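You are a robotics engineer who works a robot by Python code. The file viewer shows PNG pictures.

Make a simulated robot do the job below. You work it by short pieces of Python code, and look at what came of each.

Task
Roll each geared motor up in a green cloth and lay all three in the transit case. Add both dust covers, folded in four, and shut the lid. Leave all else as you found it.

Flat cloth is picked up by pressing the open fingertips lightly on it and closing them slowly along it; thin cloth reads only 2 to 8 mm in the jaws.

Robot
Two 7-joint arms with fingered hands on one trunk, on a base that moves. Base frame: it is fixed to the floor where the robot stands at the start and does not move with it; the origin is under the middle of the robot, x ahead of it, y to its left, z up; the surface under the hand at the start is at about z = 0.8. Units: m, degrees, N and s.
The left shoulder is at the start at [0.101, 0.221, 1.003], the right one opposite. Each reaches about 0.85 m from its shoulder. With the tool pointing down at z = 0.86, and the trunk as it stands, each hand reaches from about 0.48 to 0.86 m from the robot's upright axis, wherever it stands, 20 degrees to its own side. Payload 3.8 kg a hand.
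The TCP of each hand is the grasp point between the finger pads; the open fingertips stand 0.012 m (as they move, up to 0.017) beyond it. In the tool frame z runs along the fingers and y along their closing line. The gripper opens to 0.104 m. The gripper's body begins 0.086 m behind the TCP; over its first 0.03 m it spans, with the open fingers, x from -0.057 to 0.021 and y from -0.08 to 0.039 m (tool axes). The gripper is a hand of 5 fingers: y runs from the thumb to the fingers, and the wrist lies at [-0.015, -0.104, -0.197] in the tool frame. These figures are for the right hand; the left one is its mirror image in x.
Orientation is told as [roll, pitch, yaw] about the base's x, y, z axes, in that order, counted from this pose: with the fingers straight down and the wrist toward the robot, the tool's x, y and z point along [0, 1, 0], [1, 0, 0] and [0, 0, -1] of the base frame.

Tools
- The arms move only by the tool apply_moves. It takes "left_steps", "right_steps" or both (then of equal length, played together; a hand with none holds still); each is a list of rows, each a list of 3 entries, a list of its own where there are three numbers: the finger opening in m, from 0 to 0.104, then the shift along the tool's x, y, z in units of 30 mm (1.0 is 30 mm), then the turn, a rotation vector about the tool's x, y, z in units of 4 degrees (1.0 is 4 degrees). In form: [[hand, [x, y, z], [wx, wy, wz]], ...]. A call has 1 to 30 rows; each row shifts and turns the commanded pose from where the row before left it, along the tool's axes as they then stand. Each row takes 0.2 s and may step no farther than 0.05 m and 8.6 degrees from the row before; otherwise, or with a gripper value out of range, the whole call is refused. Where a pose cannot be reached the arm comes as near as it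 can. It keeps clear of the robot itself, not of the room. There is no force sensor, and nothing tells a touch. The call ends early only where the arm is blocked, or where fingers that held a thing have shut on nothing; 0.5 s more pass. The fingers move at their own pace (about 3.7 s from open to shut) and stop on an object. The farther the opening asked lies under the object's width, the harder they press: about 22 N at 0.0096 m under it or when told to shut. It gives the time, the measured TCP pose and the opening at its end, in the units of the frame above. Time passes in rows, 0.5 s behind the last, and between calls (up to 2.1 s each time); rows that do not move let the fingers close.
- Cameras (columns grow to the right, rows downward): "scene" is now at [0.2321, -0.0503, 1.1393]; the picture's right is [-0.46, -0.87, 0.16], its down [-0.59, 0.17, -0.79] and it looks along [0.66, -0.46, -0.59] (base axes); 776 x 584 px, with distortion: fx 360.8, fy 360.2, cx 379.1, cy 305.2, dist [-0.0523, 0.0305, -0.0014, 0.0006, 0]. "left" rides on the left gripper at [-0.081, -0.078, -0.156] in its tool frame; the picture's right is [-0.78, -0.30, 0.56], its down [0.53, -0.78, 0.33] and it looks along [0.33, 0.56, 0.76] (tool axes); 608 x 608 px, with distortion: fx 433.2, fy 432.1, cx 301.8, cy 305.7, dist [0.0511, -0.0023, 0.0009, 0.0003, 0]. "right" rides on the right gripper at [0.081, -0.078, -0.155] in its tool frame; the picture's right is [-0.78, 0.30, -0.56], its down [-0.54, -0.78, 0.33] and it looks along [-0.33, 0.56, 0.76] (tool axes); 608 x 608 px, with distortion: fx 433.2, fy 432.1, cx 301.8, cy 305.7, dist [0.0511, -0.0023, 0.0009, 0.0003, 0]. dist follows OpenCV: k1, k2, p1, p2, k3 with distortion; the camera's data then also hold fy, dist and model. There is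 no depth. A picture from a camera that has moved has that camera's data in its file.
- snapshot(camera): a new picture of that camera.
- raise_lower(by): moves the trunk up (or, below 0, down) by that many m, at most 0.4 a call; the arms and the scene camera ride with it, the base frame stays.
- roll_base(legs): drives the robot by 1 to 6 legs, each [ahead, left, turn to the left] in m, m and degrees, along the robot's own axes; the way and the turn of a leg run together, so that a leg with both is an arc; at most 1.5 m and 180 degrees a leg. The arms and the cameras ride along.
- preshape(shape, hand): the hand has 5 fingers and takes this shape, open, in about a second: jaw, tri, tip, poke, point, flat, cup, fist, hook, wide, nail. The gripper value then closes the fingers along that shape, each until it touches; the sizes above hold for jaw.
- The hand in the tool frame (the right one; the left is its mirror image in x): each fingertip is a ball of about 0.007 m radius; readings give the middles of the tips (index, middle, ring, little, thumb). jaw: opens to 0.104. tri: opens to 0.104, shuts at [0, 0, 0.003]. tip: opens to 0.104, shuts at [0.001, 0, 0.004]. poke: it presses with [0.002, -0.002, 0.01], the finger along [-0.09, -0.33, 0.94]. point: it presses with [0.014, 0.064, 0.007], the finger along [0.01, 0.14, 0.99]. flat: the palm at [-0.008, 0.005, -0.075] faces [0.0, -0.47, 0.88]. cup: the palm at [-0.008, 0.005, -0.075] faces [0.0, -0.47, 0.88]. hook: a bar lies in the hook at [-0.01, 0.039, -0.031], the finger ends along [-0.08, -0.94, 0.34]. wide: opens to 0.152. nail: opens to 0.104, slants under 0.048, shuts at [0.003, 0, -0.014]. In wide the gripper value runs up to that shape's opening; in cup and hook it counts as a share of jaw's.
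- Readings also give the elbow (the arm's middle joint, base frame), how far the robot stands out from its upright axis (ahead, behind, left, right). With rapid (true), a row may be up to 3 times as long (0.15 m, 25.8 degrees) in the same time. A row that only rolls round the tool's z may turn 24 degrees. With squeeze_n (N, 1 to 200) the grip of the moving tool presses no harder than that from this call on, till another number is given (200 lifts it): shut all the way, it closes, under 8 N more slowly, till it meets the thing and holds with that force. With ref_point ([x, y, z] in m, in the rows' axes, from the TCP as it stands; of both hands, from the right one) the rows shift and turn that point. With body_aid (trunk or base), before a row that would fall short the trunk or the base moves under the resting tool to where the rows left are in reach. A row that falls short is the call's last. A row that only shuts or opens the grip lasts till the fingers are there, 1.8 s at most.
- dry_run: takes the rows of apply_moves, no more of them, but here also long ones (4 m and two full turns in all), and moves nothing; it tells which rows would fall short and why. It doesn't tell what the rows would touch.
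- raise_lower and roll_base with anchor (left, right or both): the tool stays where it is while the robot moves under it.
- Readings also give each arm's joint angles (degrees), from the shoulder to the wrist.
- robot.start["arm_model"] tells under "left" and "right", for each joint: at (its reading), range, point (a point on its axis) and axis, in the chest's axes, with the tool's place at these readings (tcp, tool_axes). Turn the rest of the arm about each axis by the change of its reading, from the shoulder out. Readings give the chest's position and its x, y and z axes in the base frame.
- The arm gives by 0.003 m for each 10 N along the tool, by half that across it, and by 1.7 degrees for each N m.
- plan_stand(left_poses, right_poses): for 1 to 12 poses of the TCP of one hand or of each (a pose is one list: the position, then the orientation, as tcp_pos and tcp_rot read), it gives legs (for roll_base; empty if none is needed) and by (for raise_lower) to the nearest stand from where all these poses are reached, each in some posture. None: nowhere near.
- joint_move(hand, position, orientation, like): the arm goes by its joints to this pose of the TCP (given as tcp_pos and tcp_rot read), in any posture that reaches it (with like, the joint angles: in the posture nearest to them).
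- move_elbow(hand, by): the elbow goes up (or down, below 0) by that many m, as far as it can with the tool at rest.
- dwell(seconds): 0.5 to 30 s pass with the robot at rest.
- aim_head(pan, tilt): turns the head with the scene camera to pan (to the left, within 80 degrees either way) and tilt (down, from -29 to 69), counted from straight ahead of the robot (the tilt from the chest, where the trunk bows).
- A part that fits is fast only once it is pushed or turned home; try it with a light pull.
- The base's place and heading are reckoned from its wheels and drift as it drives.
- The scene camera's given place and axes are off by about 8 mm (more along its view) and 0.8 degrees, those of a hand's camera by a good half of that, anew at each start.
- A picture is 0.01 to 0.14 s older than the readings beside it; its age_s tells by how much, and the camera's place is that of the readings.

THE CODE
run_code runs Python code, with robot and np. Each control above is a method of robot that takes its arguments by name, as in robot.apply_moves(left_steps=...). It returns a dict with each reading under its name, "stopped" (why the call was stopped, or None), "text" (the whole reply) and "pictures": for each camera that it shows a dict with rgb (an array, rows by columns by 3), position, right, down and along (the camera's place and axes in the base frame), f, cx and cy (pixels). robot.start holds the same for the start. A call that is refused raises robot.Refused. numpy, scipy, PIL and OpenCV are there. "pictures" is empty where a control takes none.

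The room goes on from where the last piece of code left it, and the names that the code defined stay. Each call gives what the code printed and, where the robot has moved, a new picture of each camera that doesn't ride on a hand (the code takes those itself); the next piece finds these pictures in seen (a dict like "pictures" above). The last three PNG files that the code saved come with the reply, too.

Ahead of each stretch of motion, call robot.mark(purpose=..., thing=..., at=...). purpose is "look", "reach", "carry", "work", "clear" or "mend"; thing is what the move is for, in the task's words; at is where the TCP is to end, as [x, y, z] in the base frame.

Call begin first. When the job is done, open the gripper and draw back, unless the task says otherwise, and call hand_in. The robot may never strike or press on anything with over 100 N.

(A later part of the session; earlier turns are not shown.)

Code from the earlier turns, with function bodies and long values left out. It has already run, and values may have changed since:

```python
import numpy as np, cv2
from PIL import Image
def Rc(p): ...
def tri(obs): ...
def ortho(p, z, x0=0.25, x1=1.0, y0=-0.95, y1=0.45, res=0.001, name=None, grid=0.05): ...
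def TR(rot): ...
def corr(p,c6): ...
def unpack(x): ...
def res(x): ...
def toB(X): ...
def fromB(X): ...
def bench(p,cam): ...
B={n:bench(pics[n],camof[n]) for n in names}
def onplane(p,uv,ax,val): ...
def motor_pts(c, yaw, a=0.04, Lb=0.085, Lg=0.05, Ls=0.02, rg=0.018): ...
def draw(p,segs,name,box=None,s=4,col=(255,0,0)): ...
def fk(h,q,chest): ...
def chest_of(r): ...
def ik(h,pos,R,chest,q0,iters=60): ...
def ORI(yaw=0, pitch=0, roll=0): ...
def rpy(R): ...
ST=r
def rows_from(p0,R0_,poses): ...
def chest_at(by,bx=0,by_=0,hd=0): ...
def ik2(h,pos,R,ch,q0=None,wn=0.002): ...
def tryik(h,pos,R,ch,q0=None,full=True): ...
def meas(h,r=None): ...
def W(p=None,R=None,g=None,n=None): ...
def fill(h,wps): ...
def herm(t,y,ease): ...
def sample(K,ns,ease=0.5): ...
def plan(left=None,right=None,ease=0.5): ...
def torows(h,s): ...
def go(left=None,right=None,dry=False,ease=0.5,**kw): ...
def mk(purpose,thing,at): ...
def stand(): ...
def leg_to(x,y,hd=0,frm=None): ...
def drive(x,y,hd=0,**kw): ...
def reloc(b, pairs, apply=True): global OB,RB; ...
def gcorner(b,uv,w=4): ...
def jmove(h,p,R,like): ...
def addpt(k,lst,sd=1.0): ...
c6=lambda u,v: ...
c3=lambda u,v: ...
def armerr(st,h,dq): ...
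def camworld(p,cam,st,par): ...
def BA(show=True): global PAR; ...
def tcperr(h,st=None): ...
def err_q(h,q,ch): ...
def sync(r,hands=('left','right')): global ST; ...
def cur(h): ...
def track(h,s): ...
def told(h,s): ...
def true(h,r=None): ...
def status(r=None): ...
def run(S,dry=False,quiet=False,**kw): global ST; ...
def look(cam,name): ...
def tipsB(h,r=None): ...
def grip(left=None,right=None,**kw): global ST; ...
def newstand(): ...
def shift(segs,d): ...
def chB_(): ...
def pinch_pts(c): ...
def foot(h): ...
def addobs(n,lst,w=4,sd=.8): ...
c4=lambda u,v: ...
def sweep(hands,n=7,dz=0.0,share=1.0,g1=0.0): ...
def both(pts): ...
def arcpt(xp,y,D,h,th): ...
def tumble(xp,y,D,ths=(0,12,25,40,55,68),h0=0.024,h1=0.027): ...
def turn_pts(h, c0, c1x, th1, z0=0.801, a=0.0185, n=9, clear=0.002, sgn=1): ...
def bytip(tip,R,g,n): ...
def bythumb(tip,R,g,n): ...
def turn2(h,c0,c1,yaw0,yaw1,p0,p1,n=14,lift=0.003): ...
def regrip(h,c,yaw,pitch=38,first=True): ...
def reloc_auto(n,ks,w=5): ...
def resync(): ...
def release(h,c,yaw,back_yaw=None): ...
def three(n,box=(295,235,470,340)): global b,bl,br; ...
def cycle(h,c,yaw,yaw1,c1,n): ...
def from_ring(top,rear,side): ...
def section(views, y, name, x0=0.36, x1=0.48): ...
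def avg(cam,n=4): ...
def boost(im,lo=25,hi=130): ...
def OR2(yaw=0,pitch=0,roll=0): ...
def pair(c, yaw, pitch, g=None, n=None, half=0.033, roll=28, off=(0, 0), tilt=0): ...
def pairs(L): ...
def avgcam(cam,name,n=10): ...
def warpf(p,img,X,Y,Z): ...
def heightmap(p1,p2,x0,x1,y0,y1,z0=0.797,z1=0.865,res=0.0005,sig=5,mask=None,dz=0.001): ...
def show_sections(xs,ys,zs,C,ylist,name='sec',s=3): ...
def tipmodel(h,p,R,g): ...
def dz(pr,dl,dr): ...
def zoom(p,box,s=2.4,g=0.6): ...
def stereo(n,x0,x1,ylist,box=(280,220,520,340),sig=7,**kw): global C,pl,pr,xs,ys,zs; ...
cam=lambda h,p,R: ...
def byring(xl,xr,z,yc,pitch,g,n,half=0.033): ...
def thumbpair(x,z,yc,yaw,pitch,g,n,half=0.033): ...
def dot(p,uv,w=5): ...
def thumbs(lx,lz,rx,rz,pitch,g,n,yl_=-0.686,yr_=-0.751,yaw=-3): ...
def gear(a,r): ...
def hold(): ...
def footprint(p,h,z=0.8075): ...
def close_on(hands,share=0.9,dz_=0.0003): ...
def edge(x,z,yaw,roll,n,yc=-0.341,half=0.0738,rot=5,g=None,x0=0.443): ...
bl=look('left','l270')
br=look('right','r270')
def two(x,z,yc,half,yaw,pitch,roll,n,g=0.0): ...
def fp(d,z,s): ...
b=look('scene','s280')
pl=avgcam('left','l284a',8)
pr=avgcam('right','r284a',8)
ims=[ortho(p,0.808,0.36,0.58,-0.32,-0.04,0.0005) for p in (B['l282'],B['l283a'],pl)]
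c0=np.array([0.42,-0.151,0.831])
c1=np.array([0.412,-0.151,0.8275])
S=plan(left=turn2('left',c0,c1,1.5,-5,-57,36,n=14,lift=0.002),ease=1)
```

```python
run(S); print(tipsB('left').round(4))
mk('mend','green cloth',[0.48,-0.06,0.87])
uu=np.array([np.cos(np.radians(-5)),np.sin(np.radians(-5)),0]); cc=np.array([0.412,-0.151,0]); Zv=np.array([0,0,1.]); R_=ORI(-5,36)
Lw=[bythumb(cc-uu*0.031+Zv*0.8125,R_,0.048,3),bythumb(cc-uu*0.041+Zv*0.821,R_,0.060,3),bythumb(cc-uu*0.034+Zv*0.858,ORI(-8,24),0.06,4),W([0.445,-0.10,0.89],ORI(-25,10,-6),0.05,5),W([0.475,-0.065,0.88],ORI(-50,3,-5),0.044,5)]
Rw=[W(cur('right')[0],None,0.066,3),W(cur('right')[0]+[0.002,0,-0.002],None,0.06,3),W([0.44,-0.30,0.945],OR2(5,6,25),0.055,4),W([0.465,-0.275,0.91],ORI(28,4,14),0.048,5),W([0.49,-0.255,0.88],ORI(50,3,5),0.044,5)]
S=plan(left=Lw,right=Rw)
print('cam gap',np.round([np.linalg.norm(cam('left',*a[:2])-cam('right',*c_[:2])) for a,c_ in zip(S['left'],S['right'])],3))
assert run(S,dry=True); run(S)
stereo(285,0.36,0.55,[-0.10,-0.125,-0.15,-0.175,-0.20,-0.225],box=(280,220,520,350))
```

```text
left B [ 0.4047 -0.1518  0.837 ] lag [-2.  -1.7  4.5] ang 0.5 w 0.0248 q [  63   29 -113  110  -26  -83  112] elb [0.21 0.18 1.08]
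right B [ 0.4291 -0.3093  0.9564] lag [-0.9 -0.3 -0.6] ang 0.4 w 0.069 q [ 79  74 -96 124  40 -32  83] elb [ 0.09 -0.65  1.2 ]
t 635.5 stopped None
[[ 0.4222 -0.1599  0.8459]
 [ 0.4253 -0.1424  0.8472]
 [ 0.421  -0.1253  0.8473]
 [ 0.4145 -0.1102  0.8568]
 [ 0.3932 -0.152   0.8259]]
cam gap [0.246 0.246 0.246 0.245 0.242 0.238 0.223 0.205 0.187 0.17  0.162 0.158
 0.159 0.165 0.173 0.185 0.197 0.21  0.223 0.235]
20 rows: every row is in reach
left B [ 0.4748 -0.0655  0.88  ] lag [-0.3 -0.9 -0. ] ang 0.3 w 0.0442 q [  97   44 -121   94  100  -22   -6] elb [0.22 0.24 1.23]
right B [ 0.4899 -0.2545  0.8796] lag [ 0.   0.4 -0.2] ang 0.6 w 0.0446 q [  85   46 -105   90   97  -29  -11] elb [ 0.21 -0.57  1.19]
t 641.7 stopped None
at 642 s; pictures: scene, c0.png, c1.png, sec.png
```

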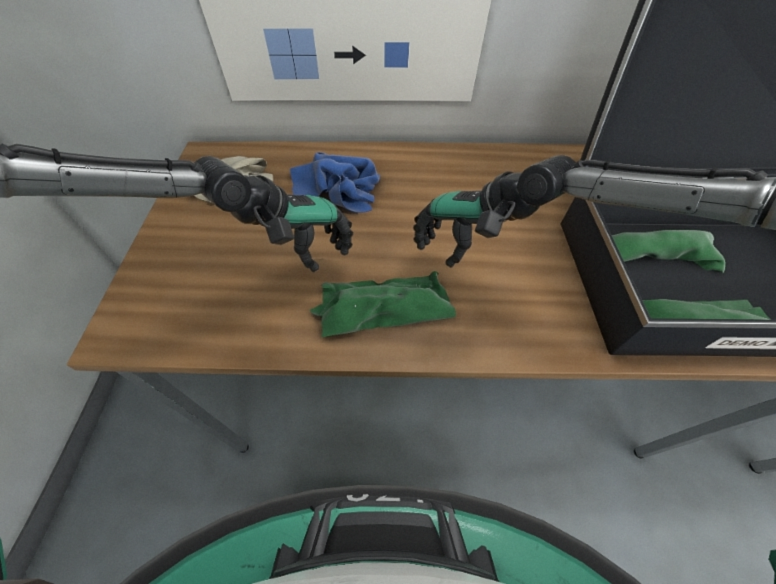

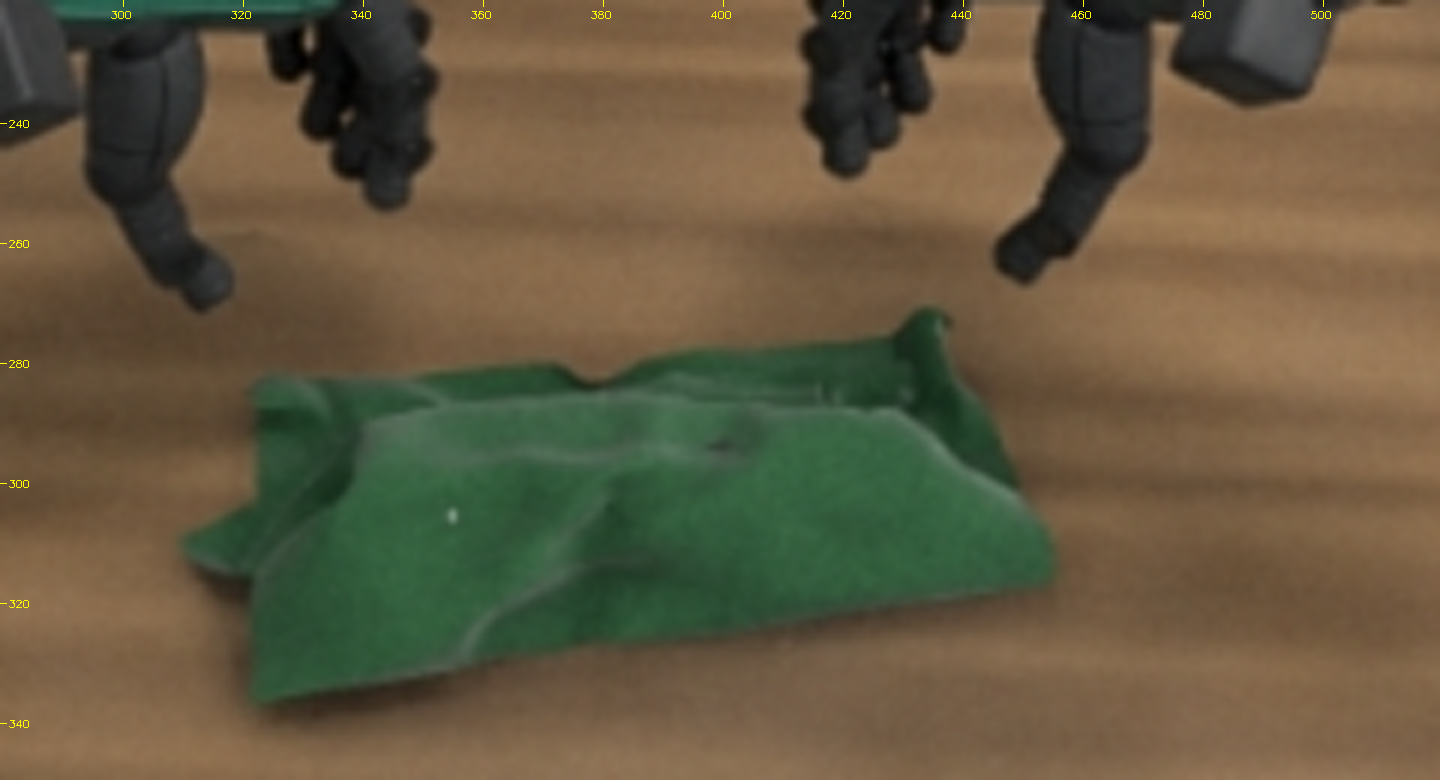

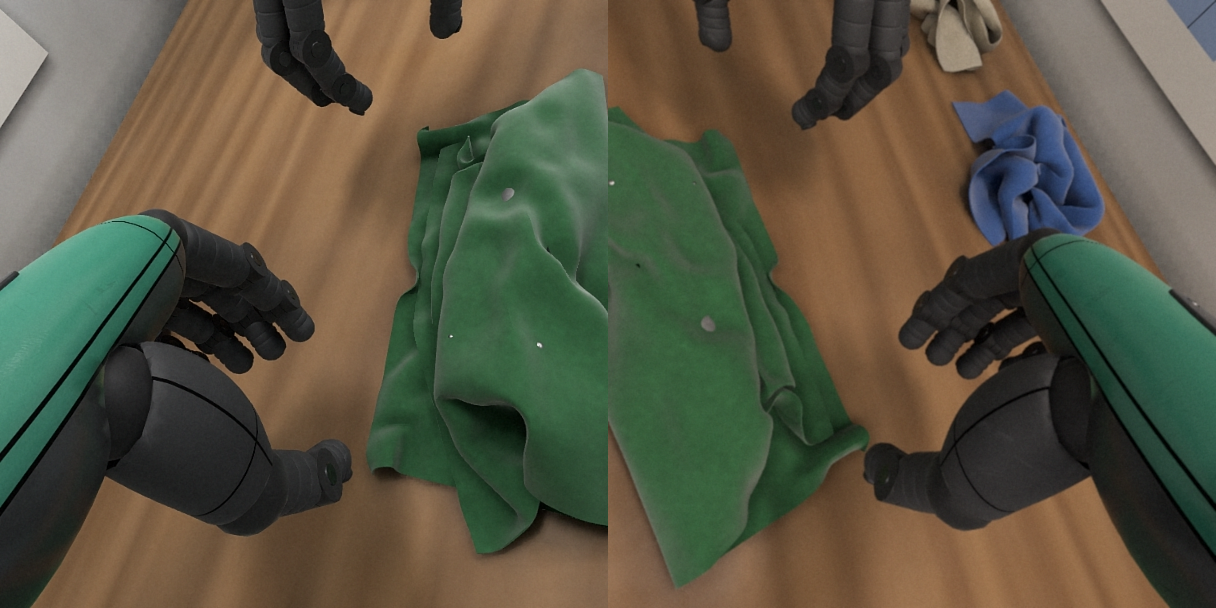

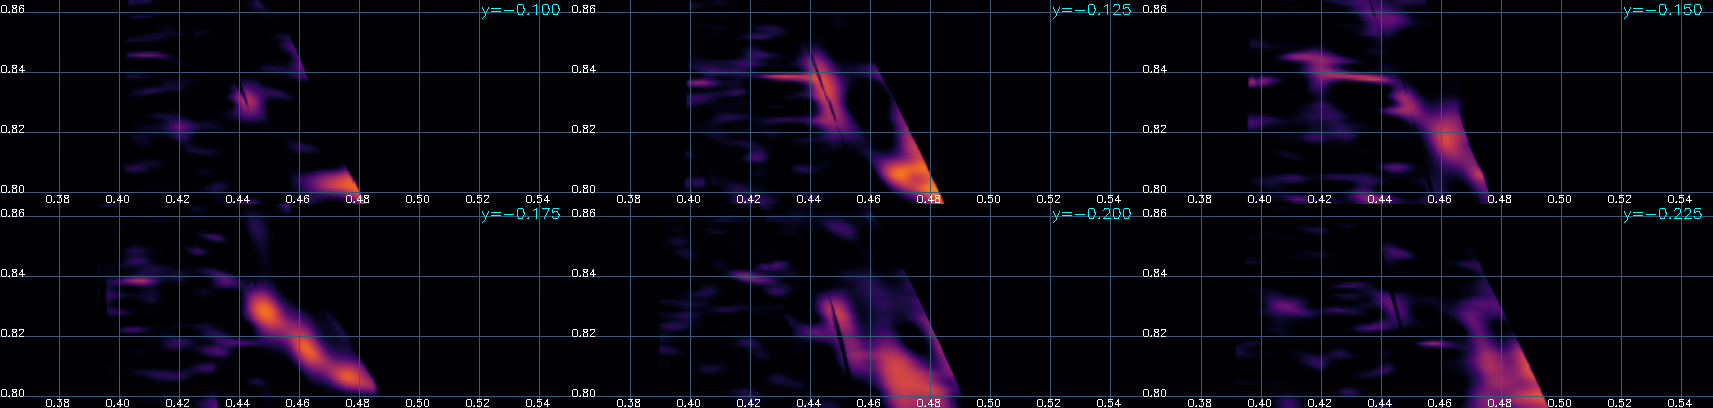

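```python
Image.fromarray(np.hstack([zoom(pl,(330,380,530,580),3.5),zoom(pr,(40,80,240,280),3.5)])).save('z1.png')
Image.fromarray(np.hstack([zoom(pl,(360,60,560,260),3.5),zoom(pr,(110,340,310,540),3.5)])).save('z2.png')
ims=[ortho(p,0.804,0.35,0.54,-0.32,-0.01,0.0005,grid=0.02) for p in (b,pl,pr)]
Image.fromarray(np.hstack(ims)).save('o1.png')
print(tri([(pl,(540,345)),(pr,(4,183)),(b,(354.8,305.3))]),tri([(pl,(451.5,336)),(pr,(86,184))]))
```

```text
(array([ 0.4013, -0.1134,  0.8371]), [array([-1.4, -0.5]), array([-0.7, -0.3]), array([0. , 0.2])]) (array([ 0.4363, -0.1115,  0.8372]), [array([-0.7, -0.1]), array([-0.7,  0.1])])
at 642 s; pictures: z1.png, z2.png, o1.png
```

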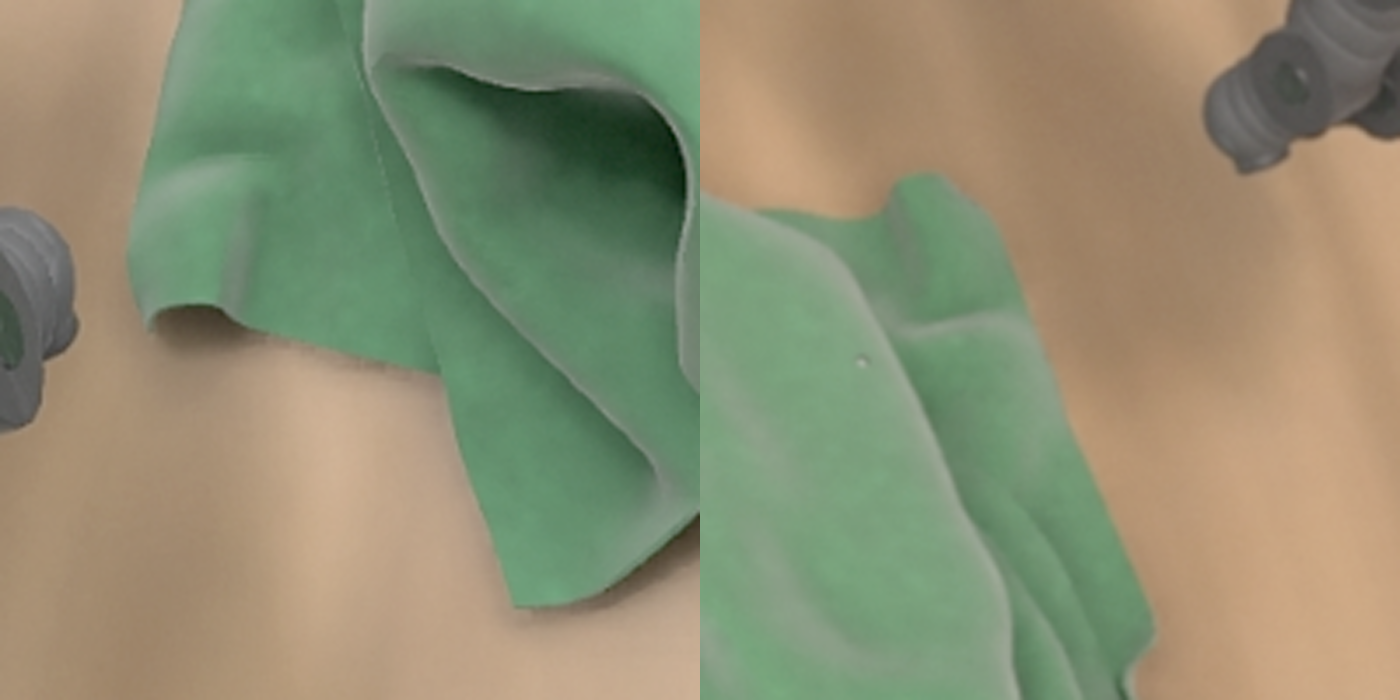

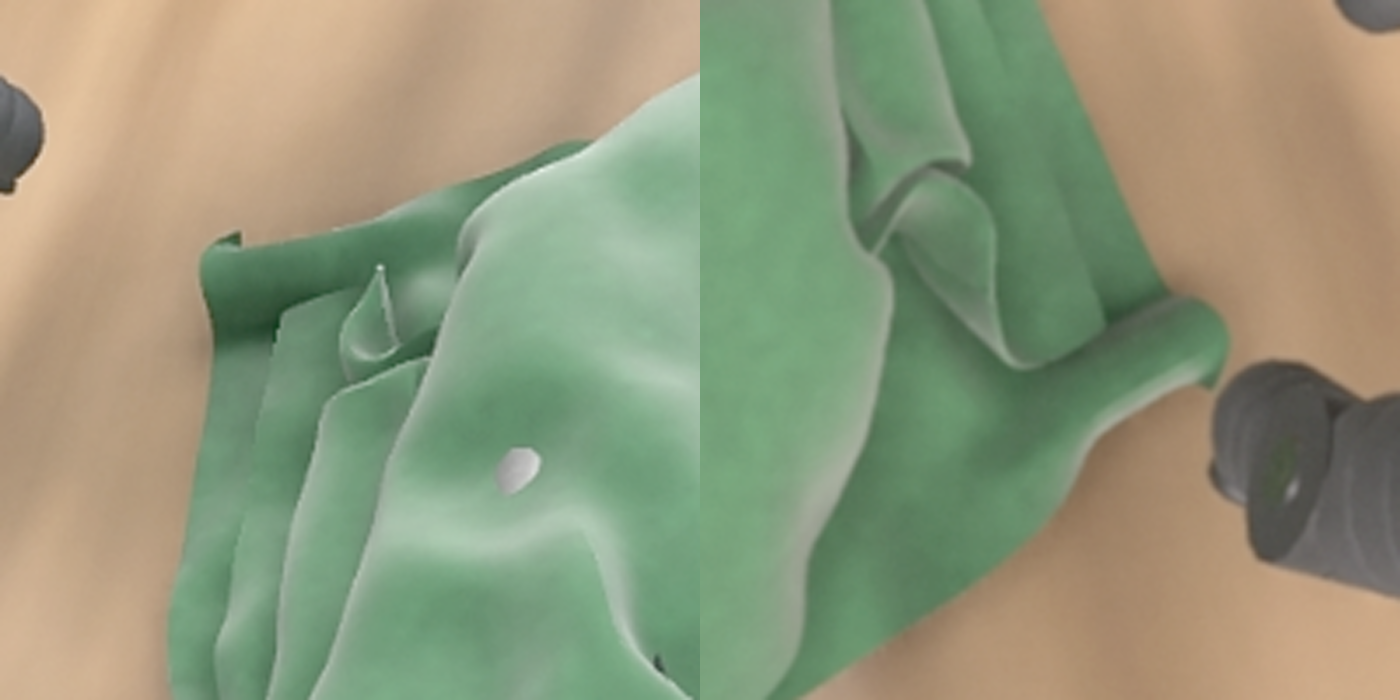

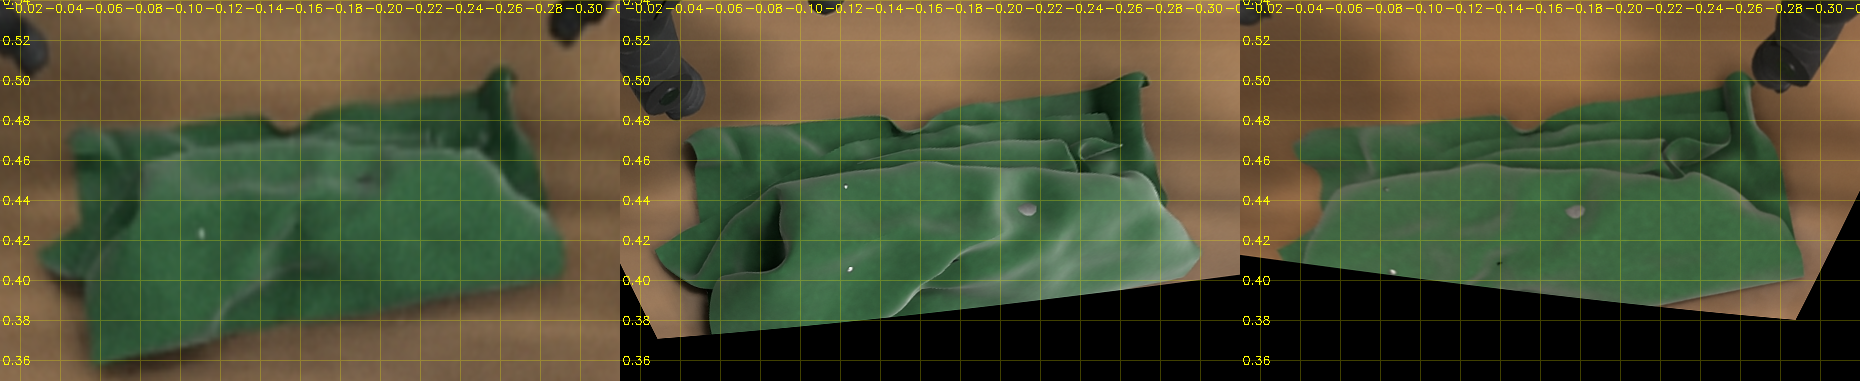

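```python
print(tri([(pl,(418.6,133)),(pr,(258,432))]),tri([(pl,(428.6,126.6)),(pr,(257,451))]),tri([(pl,(441,149)),(pr,(225,434))]))
print(tri([(pl,(388,467)),(pr,(102,130))]))
PL=np.array([0.467,-0.0775,0.8105]); OL=ORI(-80,1.2); PR=np.array([0.4925,-0.256,0.8135]); OR_=ORI(80,2)
mk('mend','green cloth',PL)
S=plan(left=[W(PL+[0.002,0.002,0.03],OL,0.034,5),W(PL+[0,0,0.012],OL,0.034,2)],right=[W(PR+[0,0,0.03],OR_,0.03,5),W(PR+[0,0,0.012],OR_,0.03,2)])
assert run(S,dry=True); run(S); three(286,(280,220,520,350))
Image.fromarray(np.hstack([zoom(dict(rgb=footprint(bl,'left')),(200,270,460,530),2.8),zoom(dict(rgb=footprint(br,'right')),(148,270,408,530),2.8)])).save('z1.png')
```

```text
(array([ 0.4976, -0.2587,  0.8144]), [array([-0.6, -0.1]), array([-0.7,  0.3])]) (array([ 0.4951, -0.2678,  0.8099]), [array([-1.6, -0.3]), array([-1.9,  0.8])]) (array([ 0.4839, -0.2531,  0.8031]), [array([-0.5, -0.1]), array([-0.6,  0.2])])
(array([ 0.4596, -0.0477,  0.8131]), [array([-2.2, -0.7]), array([-1.8,  0.3])])
7 rows: every row is in reach
left B [ 0.4664 -0.0777  0.8227] lag [-0.7 -0.6  0.2] ang 0.2 w 0.0337 q [  80   37 -105   78  119  -39  -59] elb [0.23 0.21 1.16]
right B [ 0.4926 -0.2552  0.8248] lag [ 0.1  0.7 -0.6] ang 0.4 w 0.029 q [ 72  36 -93  69 117 -46 -66] elb [ 0.22 -0.53  1.13]
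t 643.6 stopped None
at 644 s; pictures: scene, c0.png, c1.png, z1.png
```

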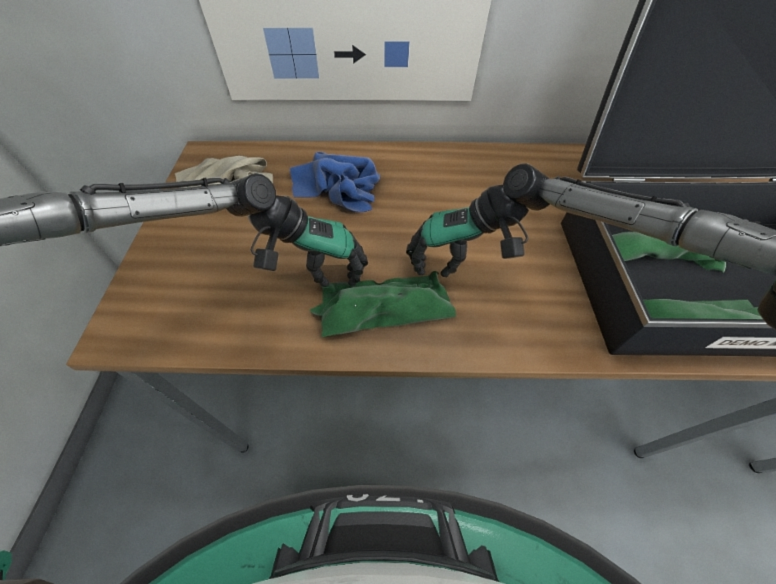

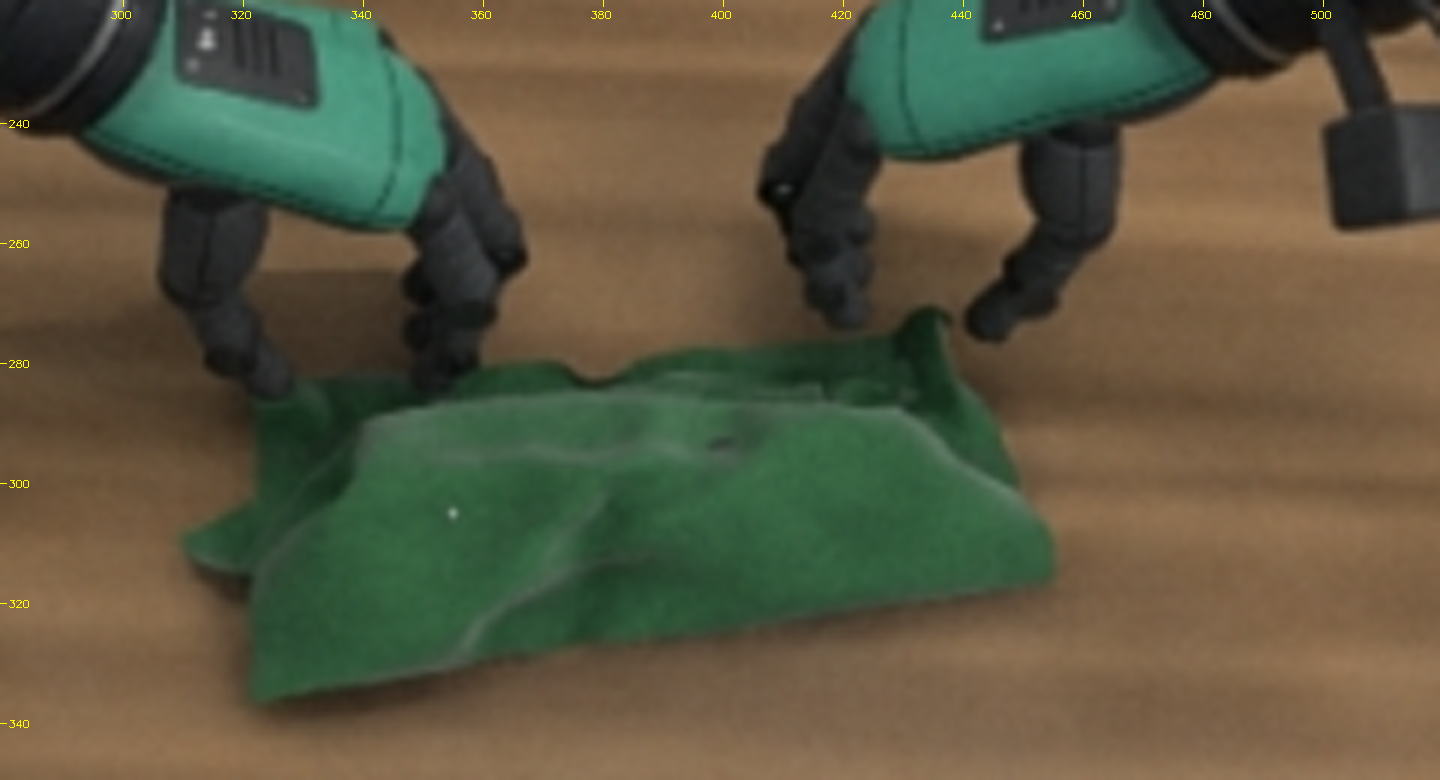

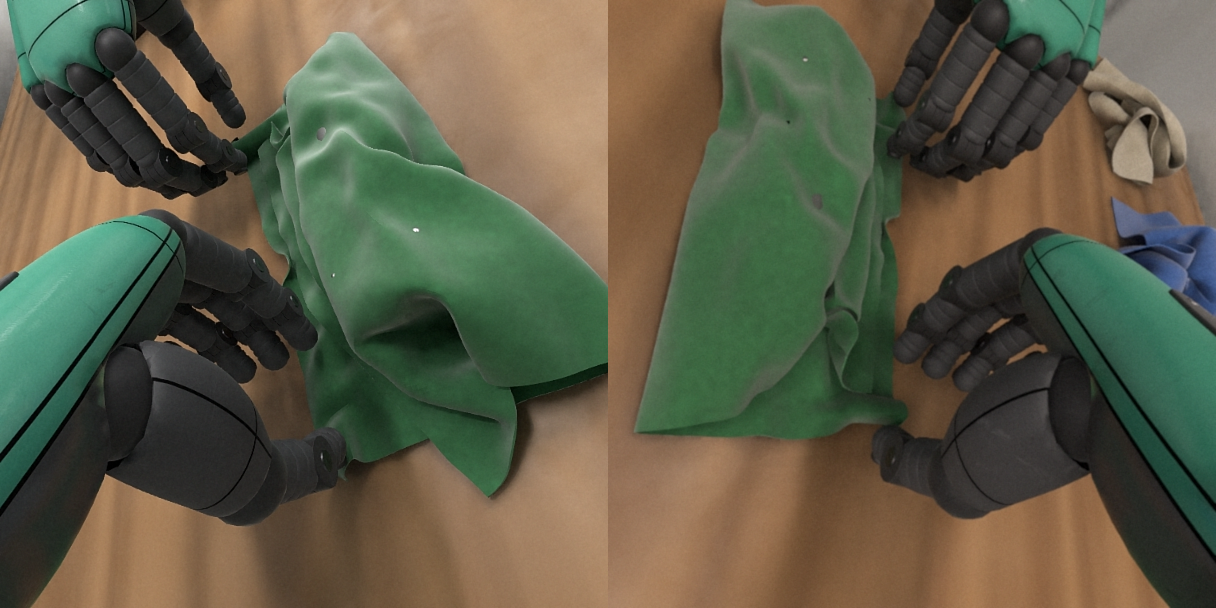

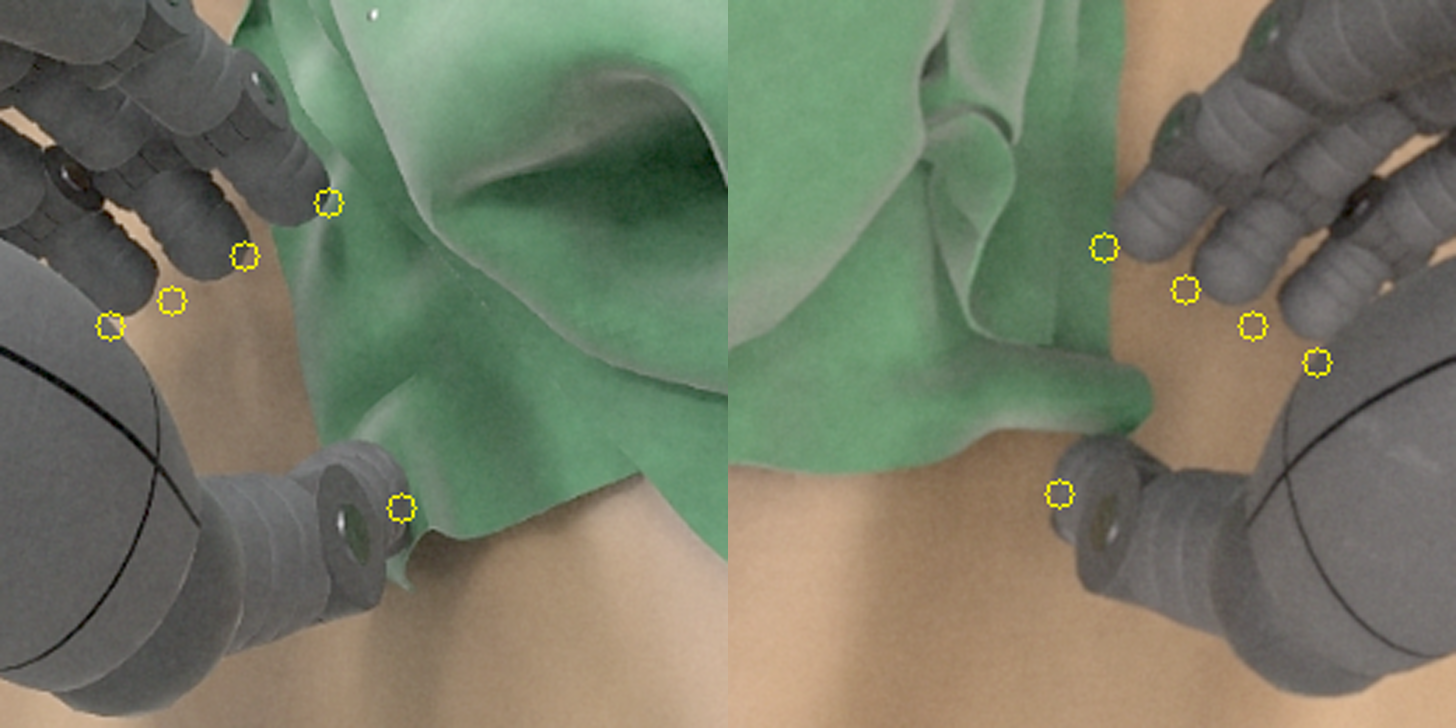

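```python
PL=np.array([0.465,-0.0775,0.8104]); PR=np.array([0.4885,-0.2585,0.8132])
go(left=[W(PL,OL,0.034,4)],right=[W(PR,OR_,0.027,4)]); print(tipsB('left').round(4),tipsB('right').round(4))
close_on(['left','right'],share={'left':0.9,'right':0.0}); three(287,(280,220,520,350))
```

```text
left B [ 0.4647 -0.0779  0.8124] lag [-0.4 -0.8  2.1] ang 0.3 w 0.034 q [  79   37 -104   77  119  -38  -60] elb [0.23 0.21 1.16]
right B [ 0.4884 -0.258   0.8141] lag [-0.2  0.4  1. ] ang 0.3 w 0.0284 q [ 71  36 -92  68 117 -46 -67] elb [ 0.22 -0.53  1.13]
t 644.8 stopped None
[[ 0.463  -0.1026  0.8086]
 [ 0.4804 -0.0995  0.8084]
 [ 0.4968 -0.0972  0.811 ]
 [ 0.5108 -0.0972  0.825 ]
 [ 0.4604 -0.053   0.8084]] [[ 0.4859 -0.2365  0.8112]
 [ 0.5028 -0.2405  0.8108]
 [ 0.5183 -0.2411  0.8157]
 [ 0.5333 -0.2431  0.8277]
 [ 0.4857 -0.2796  0.81  ]]
left B [ 0.4664 -0.085   0.8119] lag [-0.3 -0.1  1.5] ang 0.2 w 0.0059 q [  78   36 -104   76  119  -38  -60] elb [0.23 0.21 1.15]
right B [ 0.4884 -0.258   0.8125] lag [-0.1  0.2 -0.6] ang 0.3 w 0.0046 q [ 71  36 -92  68 117 -46 -67] elb [ 0.22 -0.53  1.13]
t 647.5 stopped None
left [[-0.006, 0.0106, 0.0041], [0.0113, 0.0073, 0.002], [-0.0022, -0.0014, -0.0002]]
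right [[0.0078, 0.0108, 0.0044], [-0.0101, 0.0045, 0.0004], [0.0, 0.0029, -0.002]]
at 647 s; pictures: scene, s287.png, c0.png, c1.png
```

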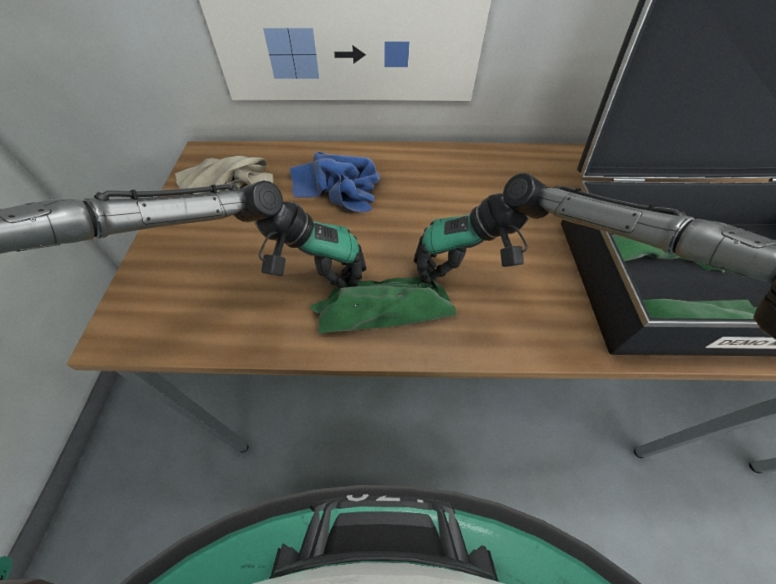

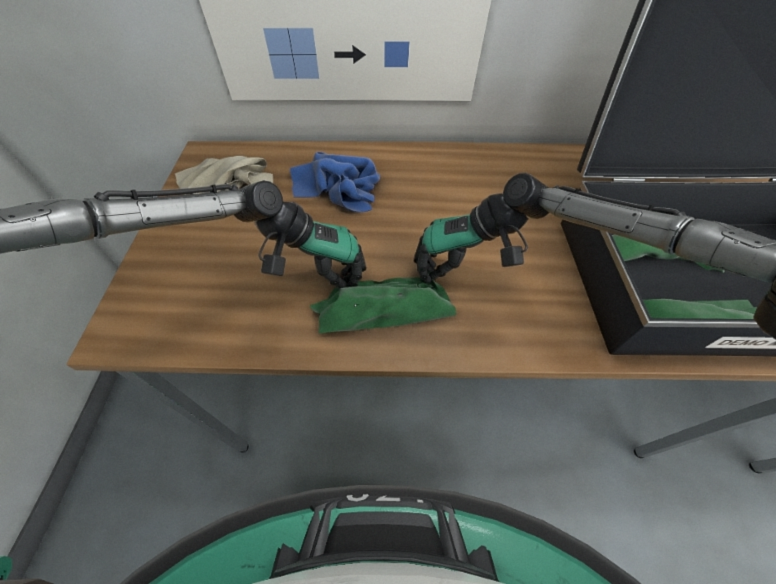

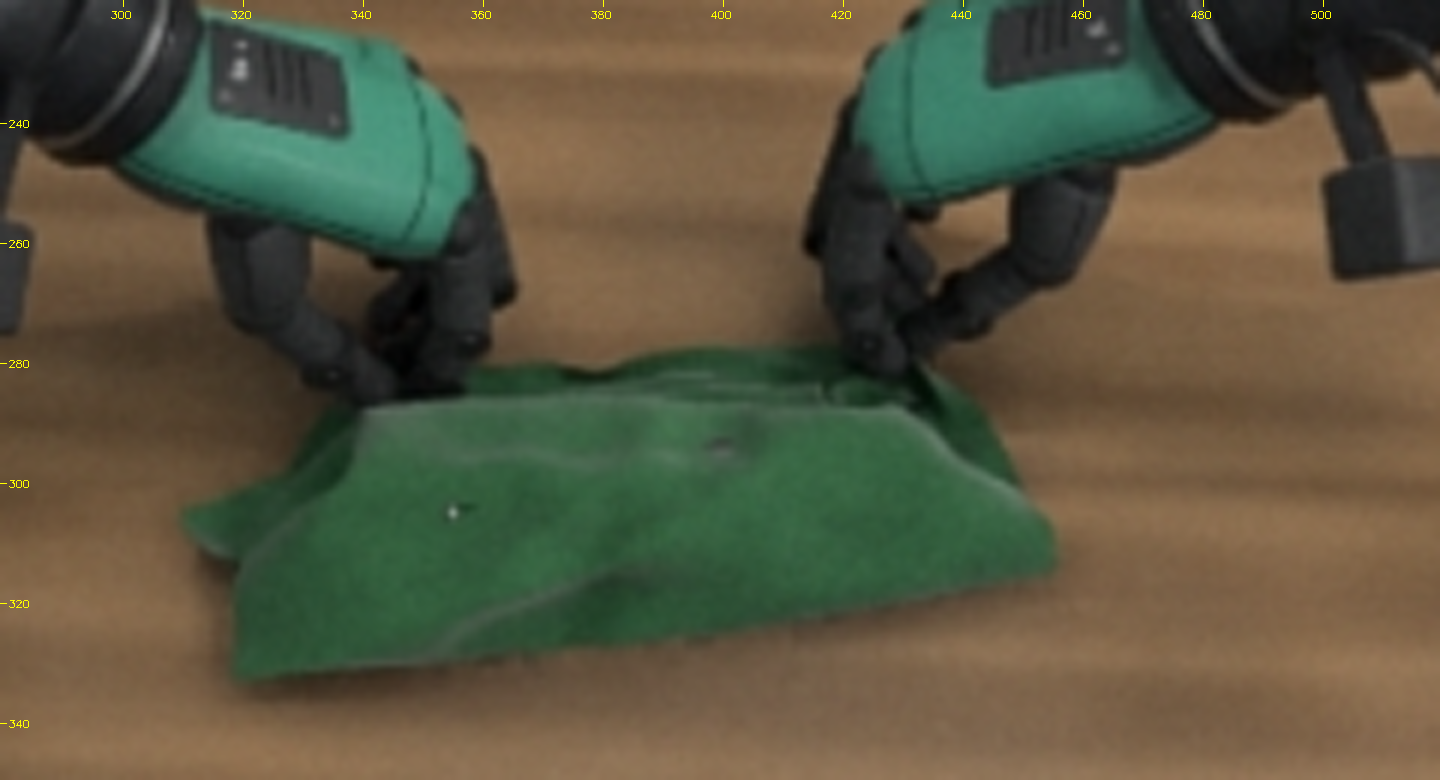

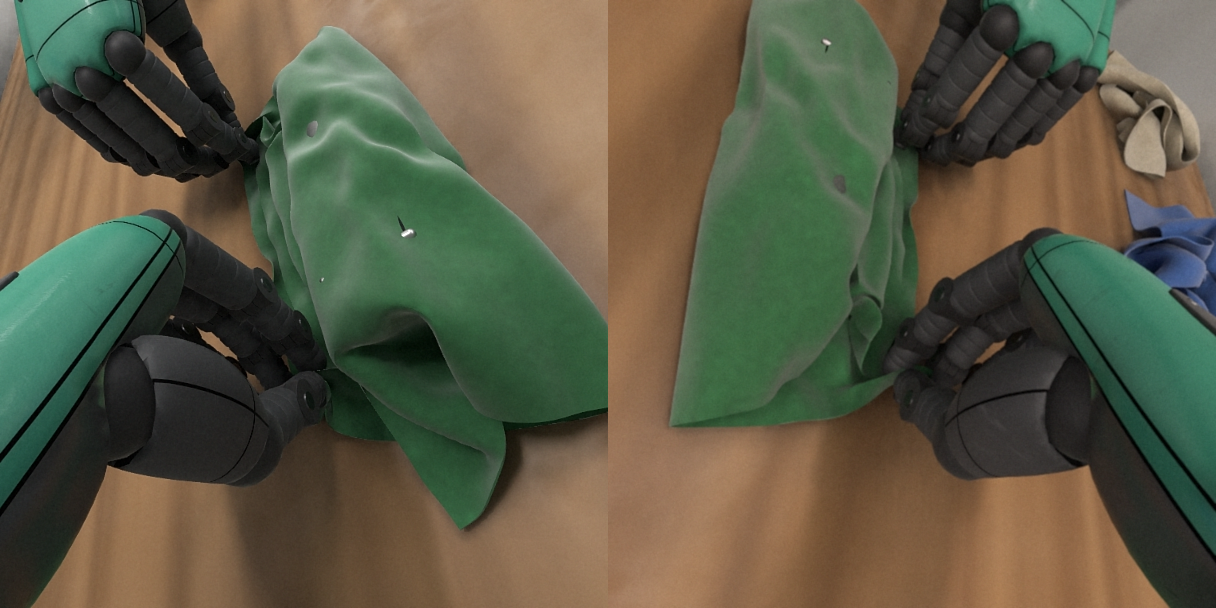

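```python
def tl(xl,xr,z,yaw,n,g=0.0,pitch=2,yl_=-0.082,yr_=-0.257): return W([xl,yl_,z],ORI(-yaw,pitch),g,n),W([xr,yr_,z],ORI(yaw,pitch),g,n)
mk('mend','green cloth',[0.525,-0.082,0.90])
S=plan(**pairs([tl(0.485,0.498,0.824,77,4),tl(0.515,0.519,0.845,72,5),tl(0.524,0.526,0.872,67,5),tl(0.525,0.526,0.898,63,5)]))
assert run(S,dry=True); run(S); three(288,(280,200,520,340))
```

```text
19 rows: every row is in reach
left B [ 0.5247 -0.0826  0.8978] lag [-0.5 -1.5 -0.1] ang 0.3 w 0.0 q [  91   36 -109   78  115  -35  -35] elb [0.24 0.21 1.21]
right B [ 0.526  -0.2569  0.8963] lag [ 0.2 -0.2 -1.3] ang 0.5 w 0.0007 q [ 83  40 -98  77 109 -40 -38] elb [ 0.23 -0.55  1.18]
t 651.7 stopped None
at 652 s; pictures: scene, s288.png, c0.png, c1.png
```

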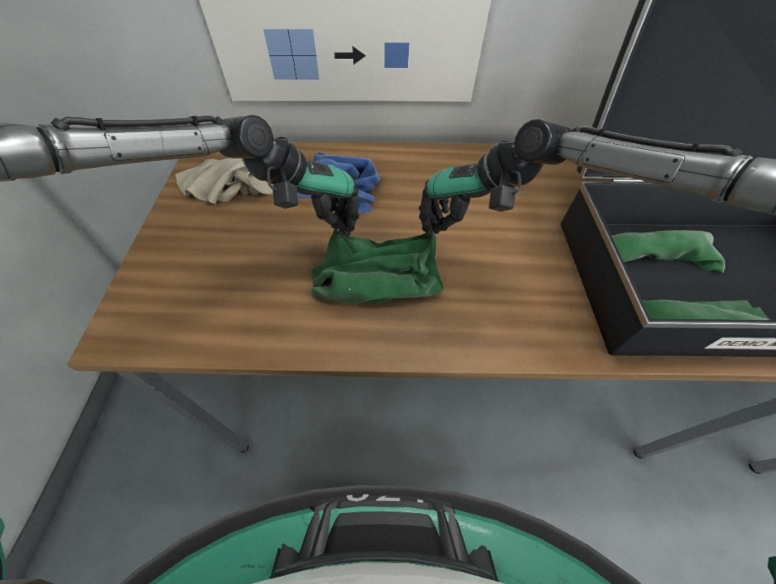

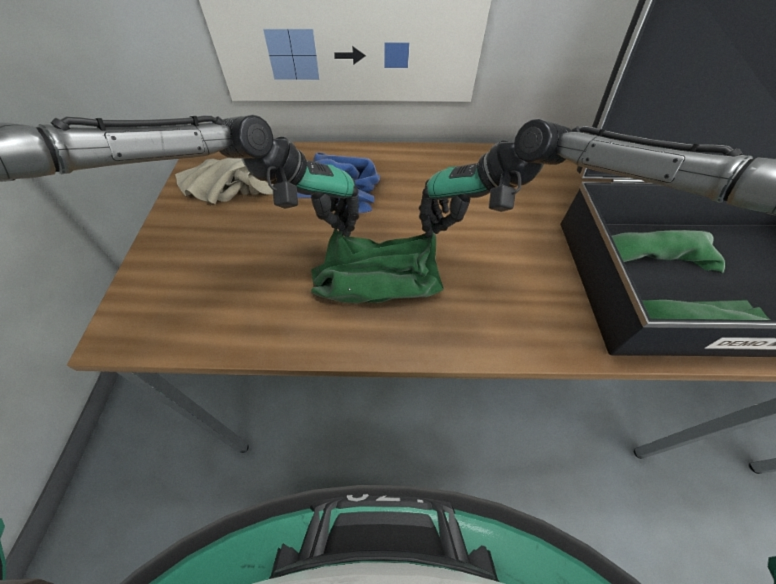

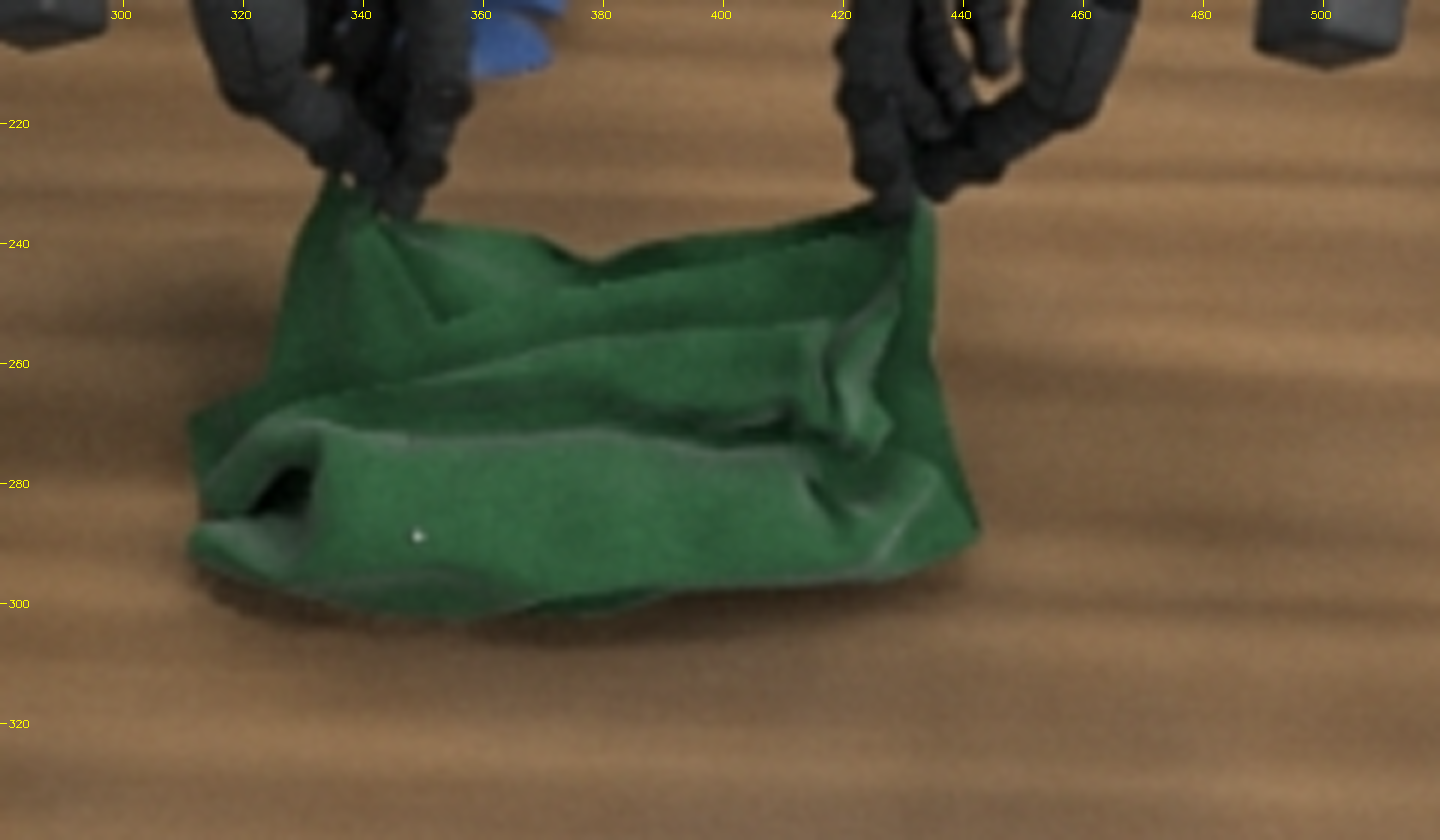

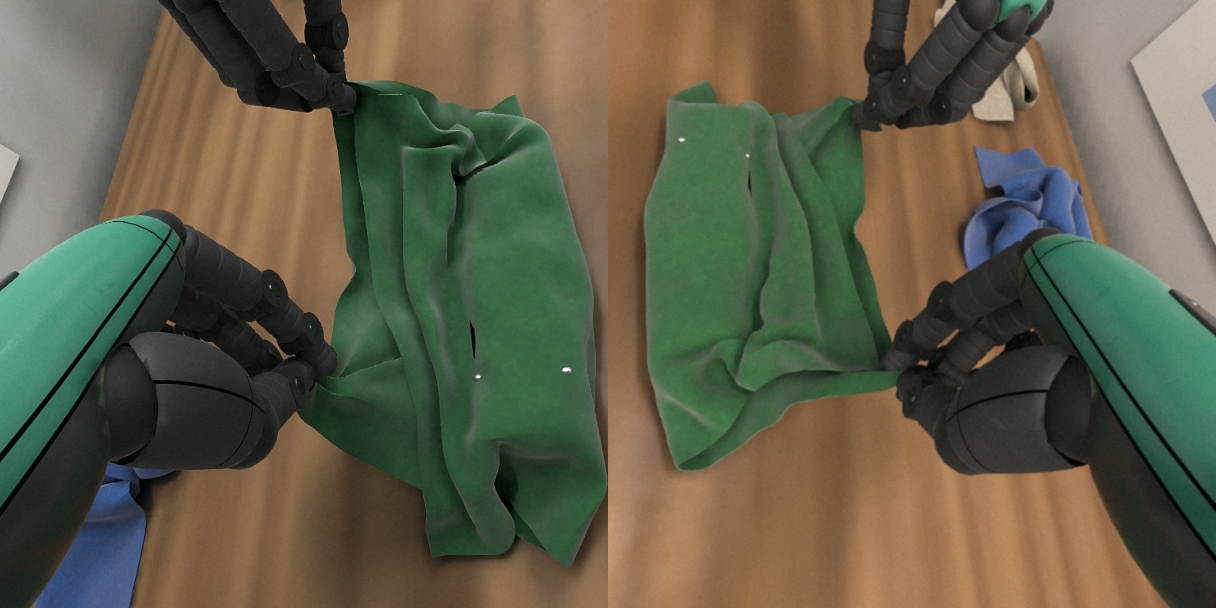

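```python
pl=avgcam('left','l288a',8); pr=avgcam('right','r288a',8)
Image.fromarray(np.hstack([zoom(pl,(290,50,470,230),4.5),zoom(pr,(170,280,350,460),4.5)])).save('z1.png')
d1=tri([(pl,(567,370)),(pr,(74,140)),(b,(349.2,288.7))]); d2=tri([(pl,(477.5,377)),(pr,(139.5,156))]); print(d1,d2)
print(tipsB('right').round(4),np.array(ST['right_fingertips'])[[0,1,4]].round(4).tolist(),np.array(ST['left_fingertips'])[[0,1,4]].round(4).tolist())
xs,ys,zs,C=heightmap(pl,pr,0.41,0.55,-0.26,-0.08,sig=6,z1=0.905); show_sections(xs,ys,zs,C,[-0.10,-0.125,-0.15,-0.175,-0.20,-0.225],s=4)
```

```text
(array([ 0.4381, -0.1011,  0.8364]), [array([-0.8, -0.6]), array([-0.4,  0. ]), array([-0.2,  0. ])]) (array([ 0.4723, -0.0987,  0.8374]), [array([-0.1, -0. ]), array([-0.1, -0. ])])
[[ 0.5223 -0.2439  0.8914]
 [ 0.537  -0.2592  0.8951]
 [ 0.5521 -0.2665  0.8955]
 [ 0.5663 -0.2735  0.9081]
 [ 0.5275 -0.2529  0.899 ]] [[0.0093, 0.0097, 0.0054], [-0.0108, 0.0029, 0.0014], [0.0005, 0.0044, -0.0025]] [[-0.0099, 0.0082, 0.0034], [0.0108, 0.0024, 0.0014], [-0.0006, 0.0061, -0.0027]]
at 652 s; pictures: r288a.png, z1.png, sec.png
```

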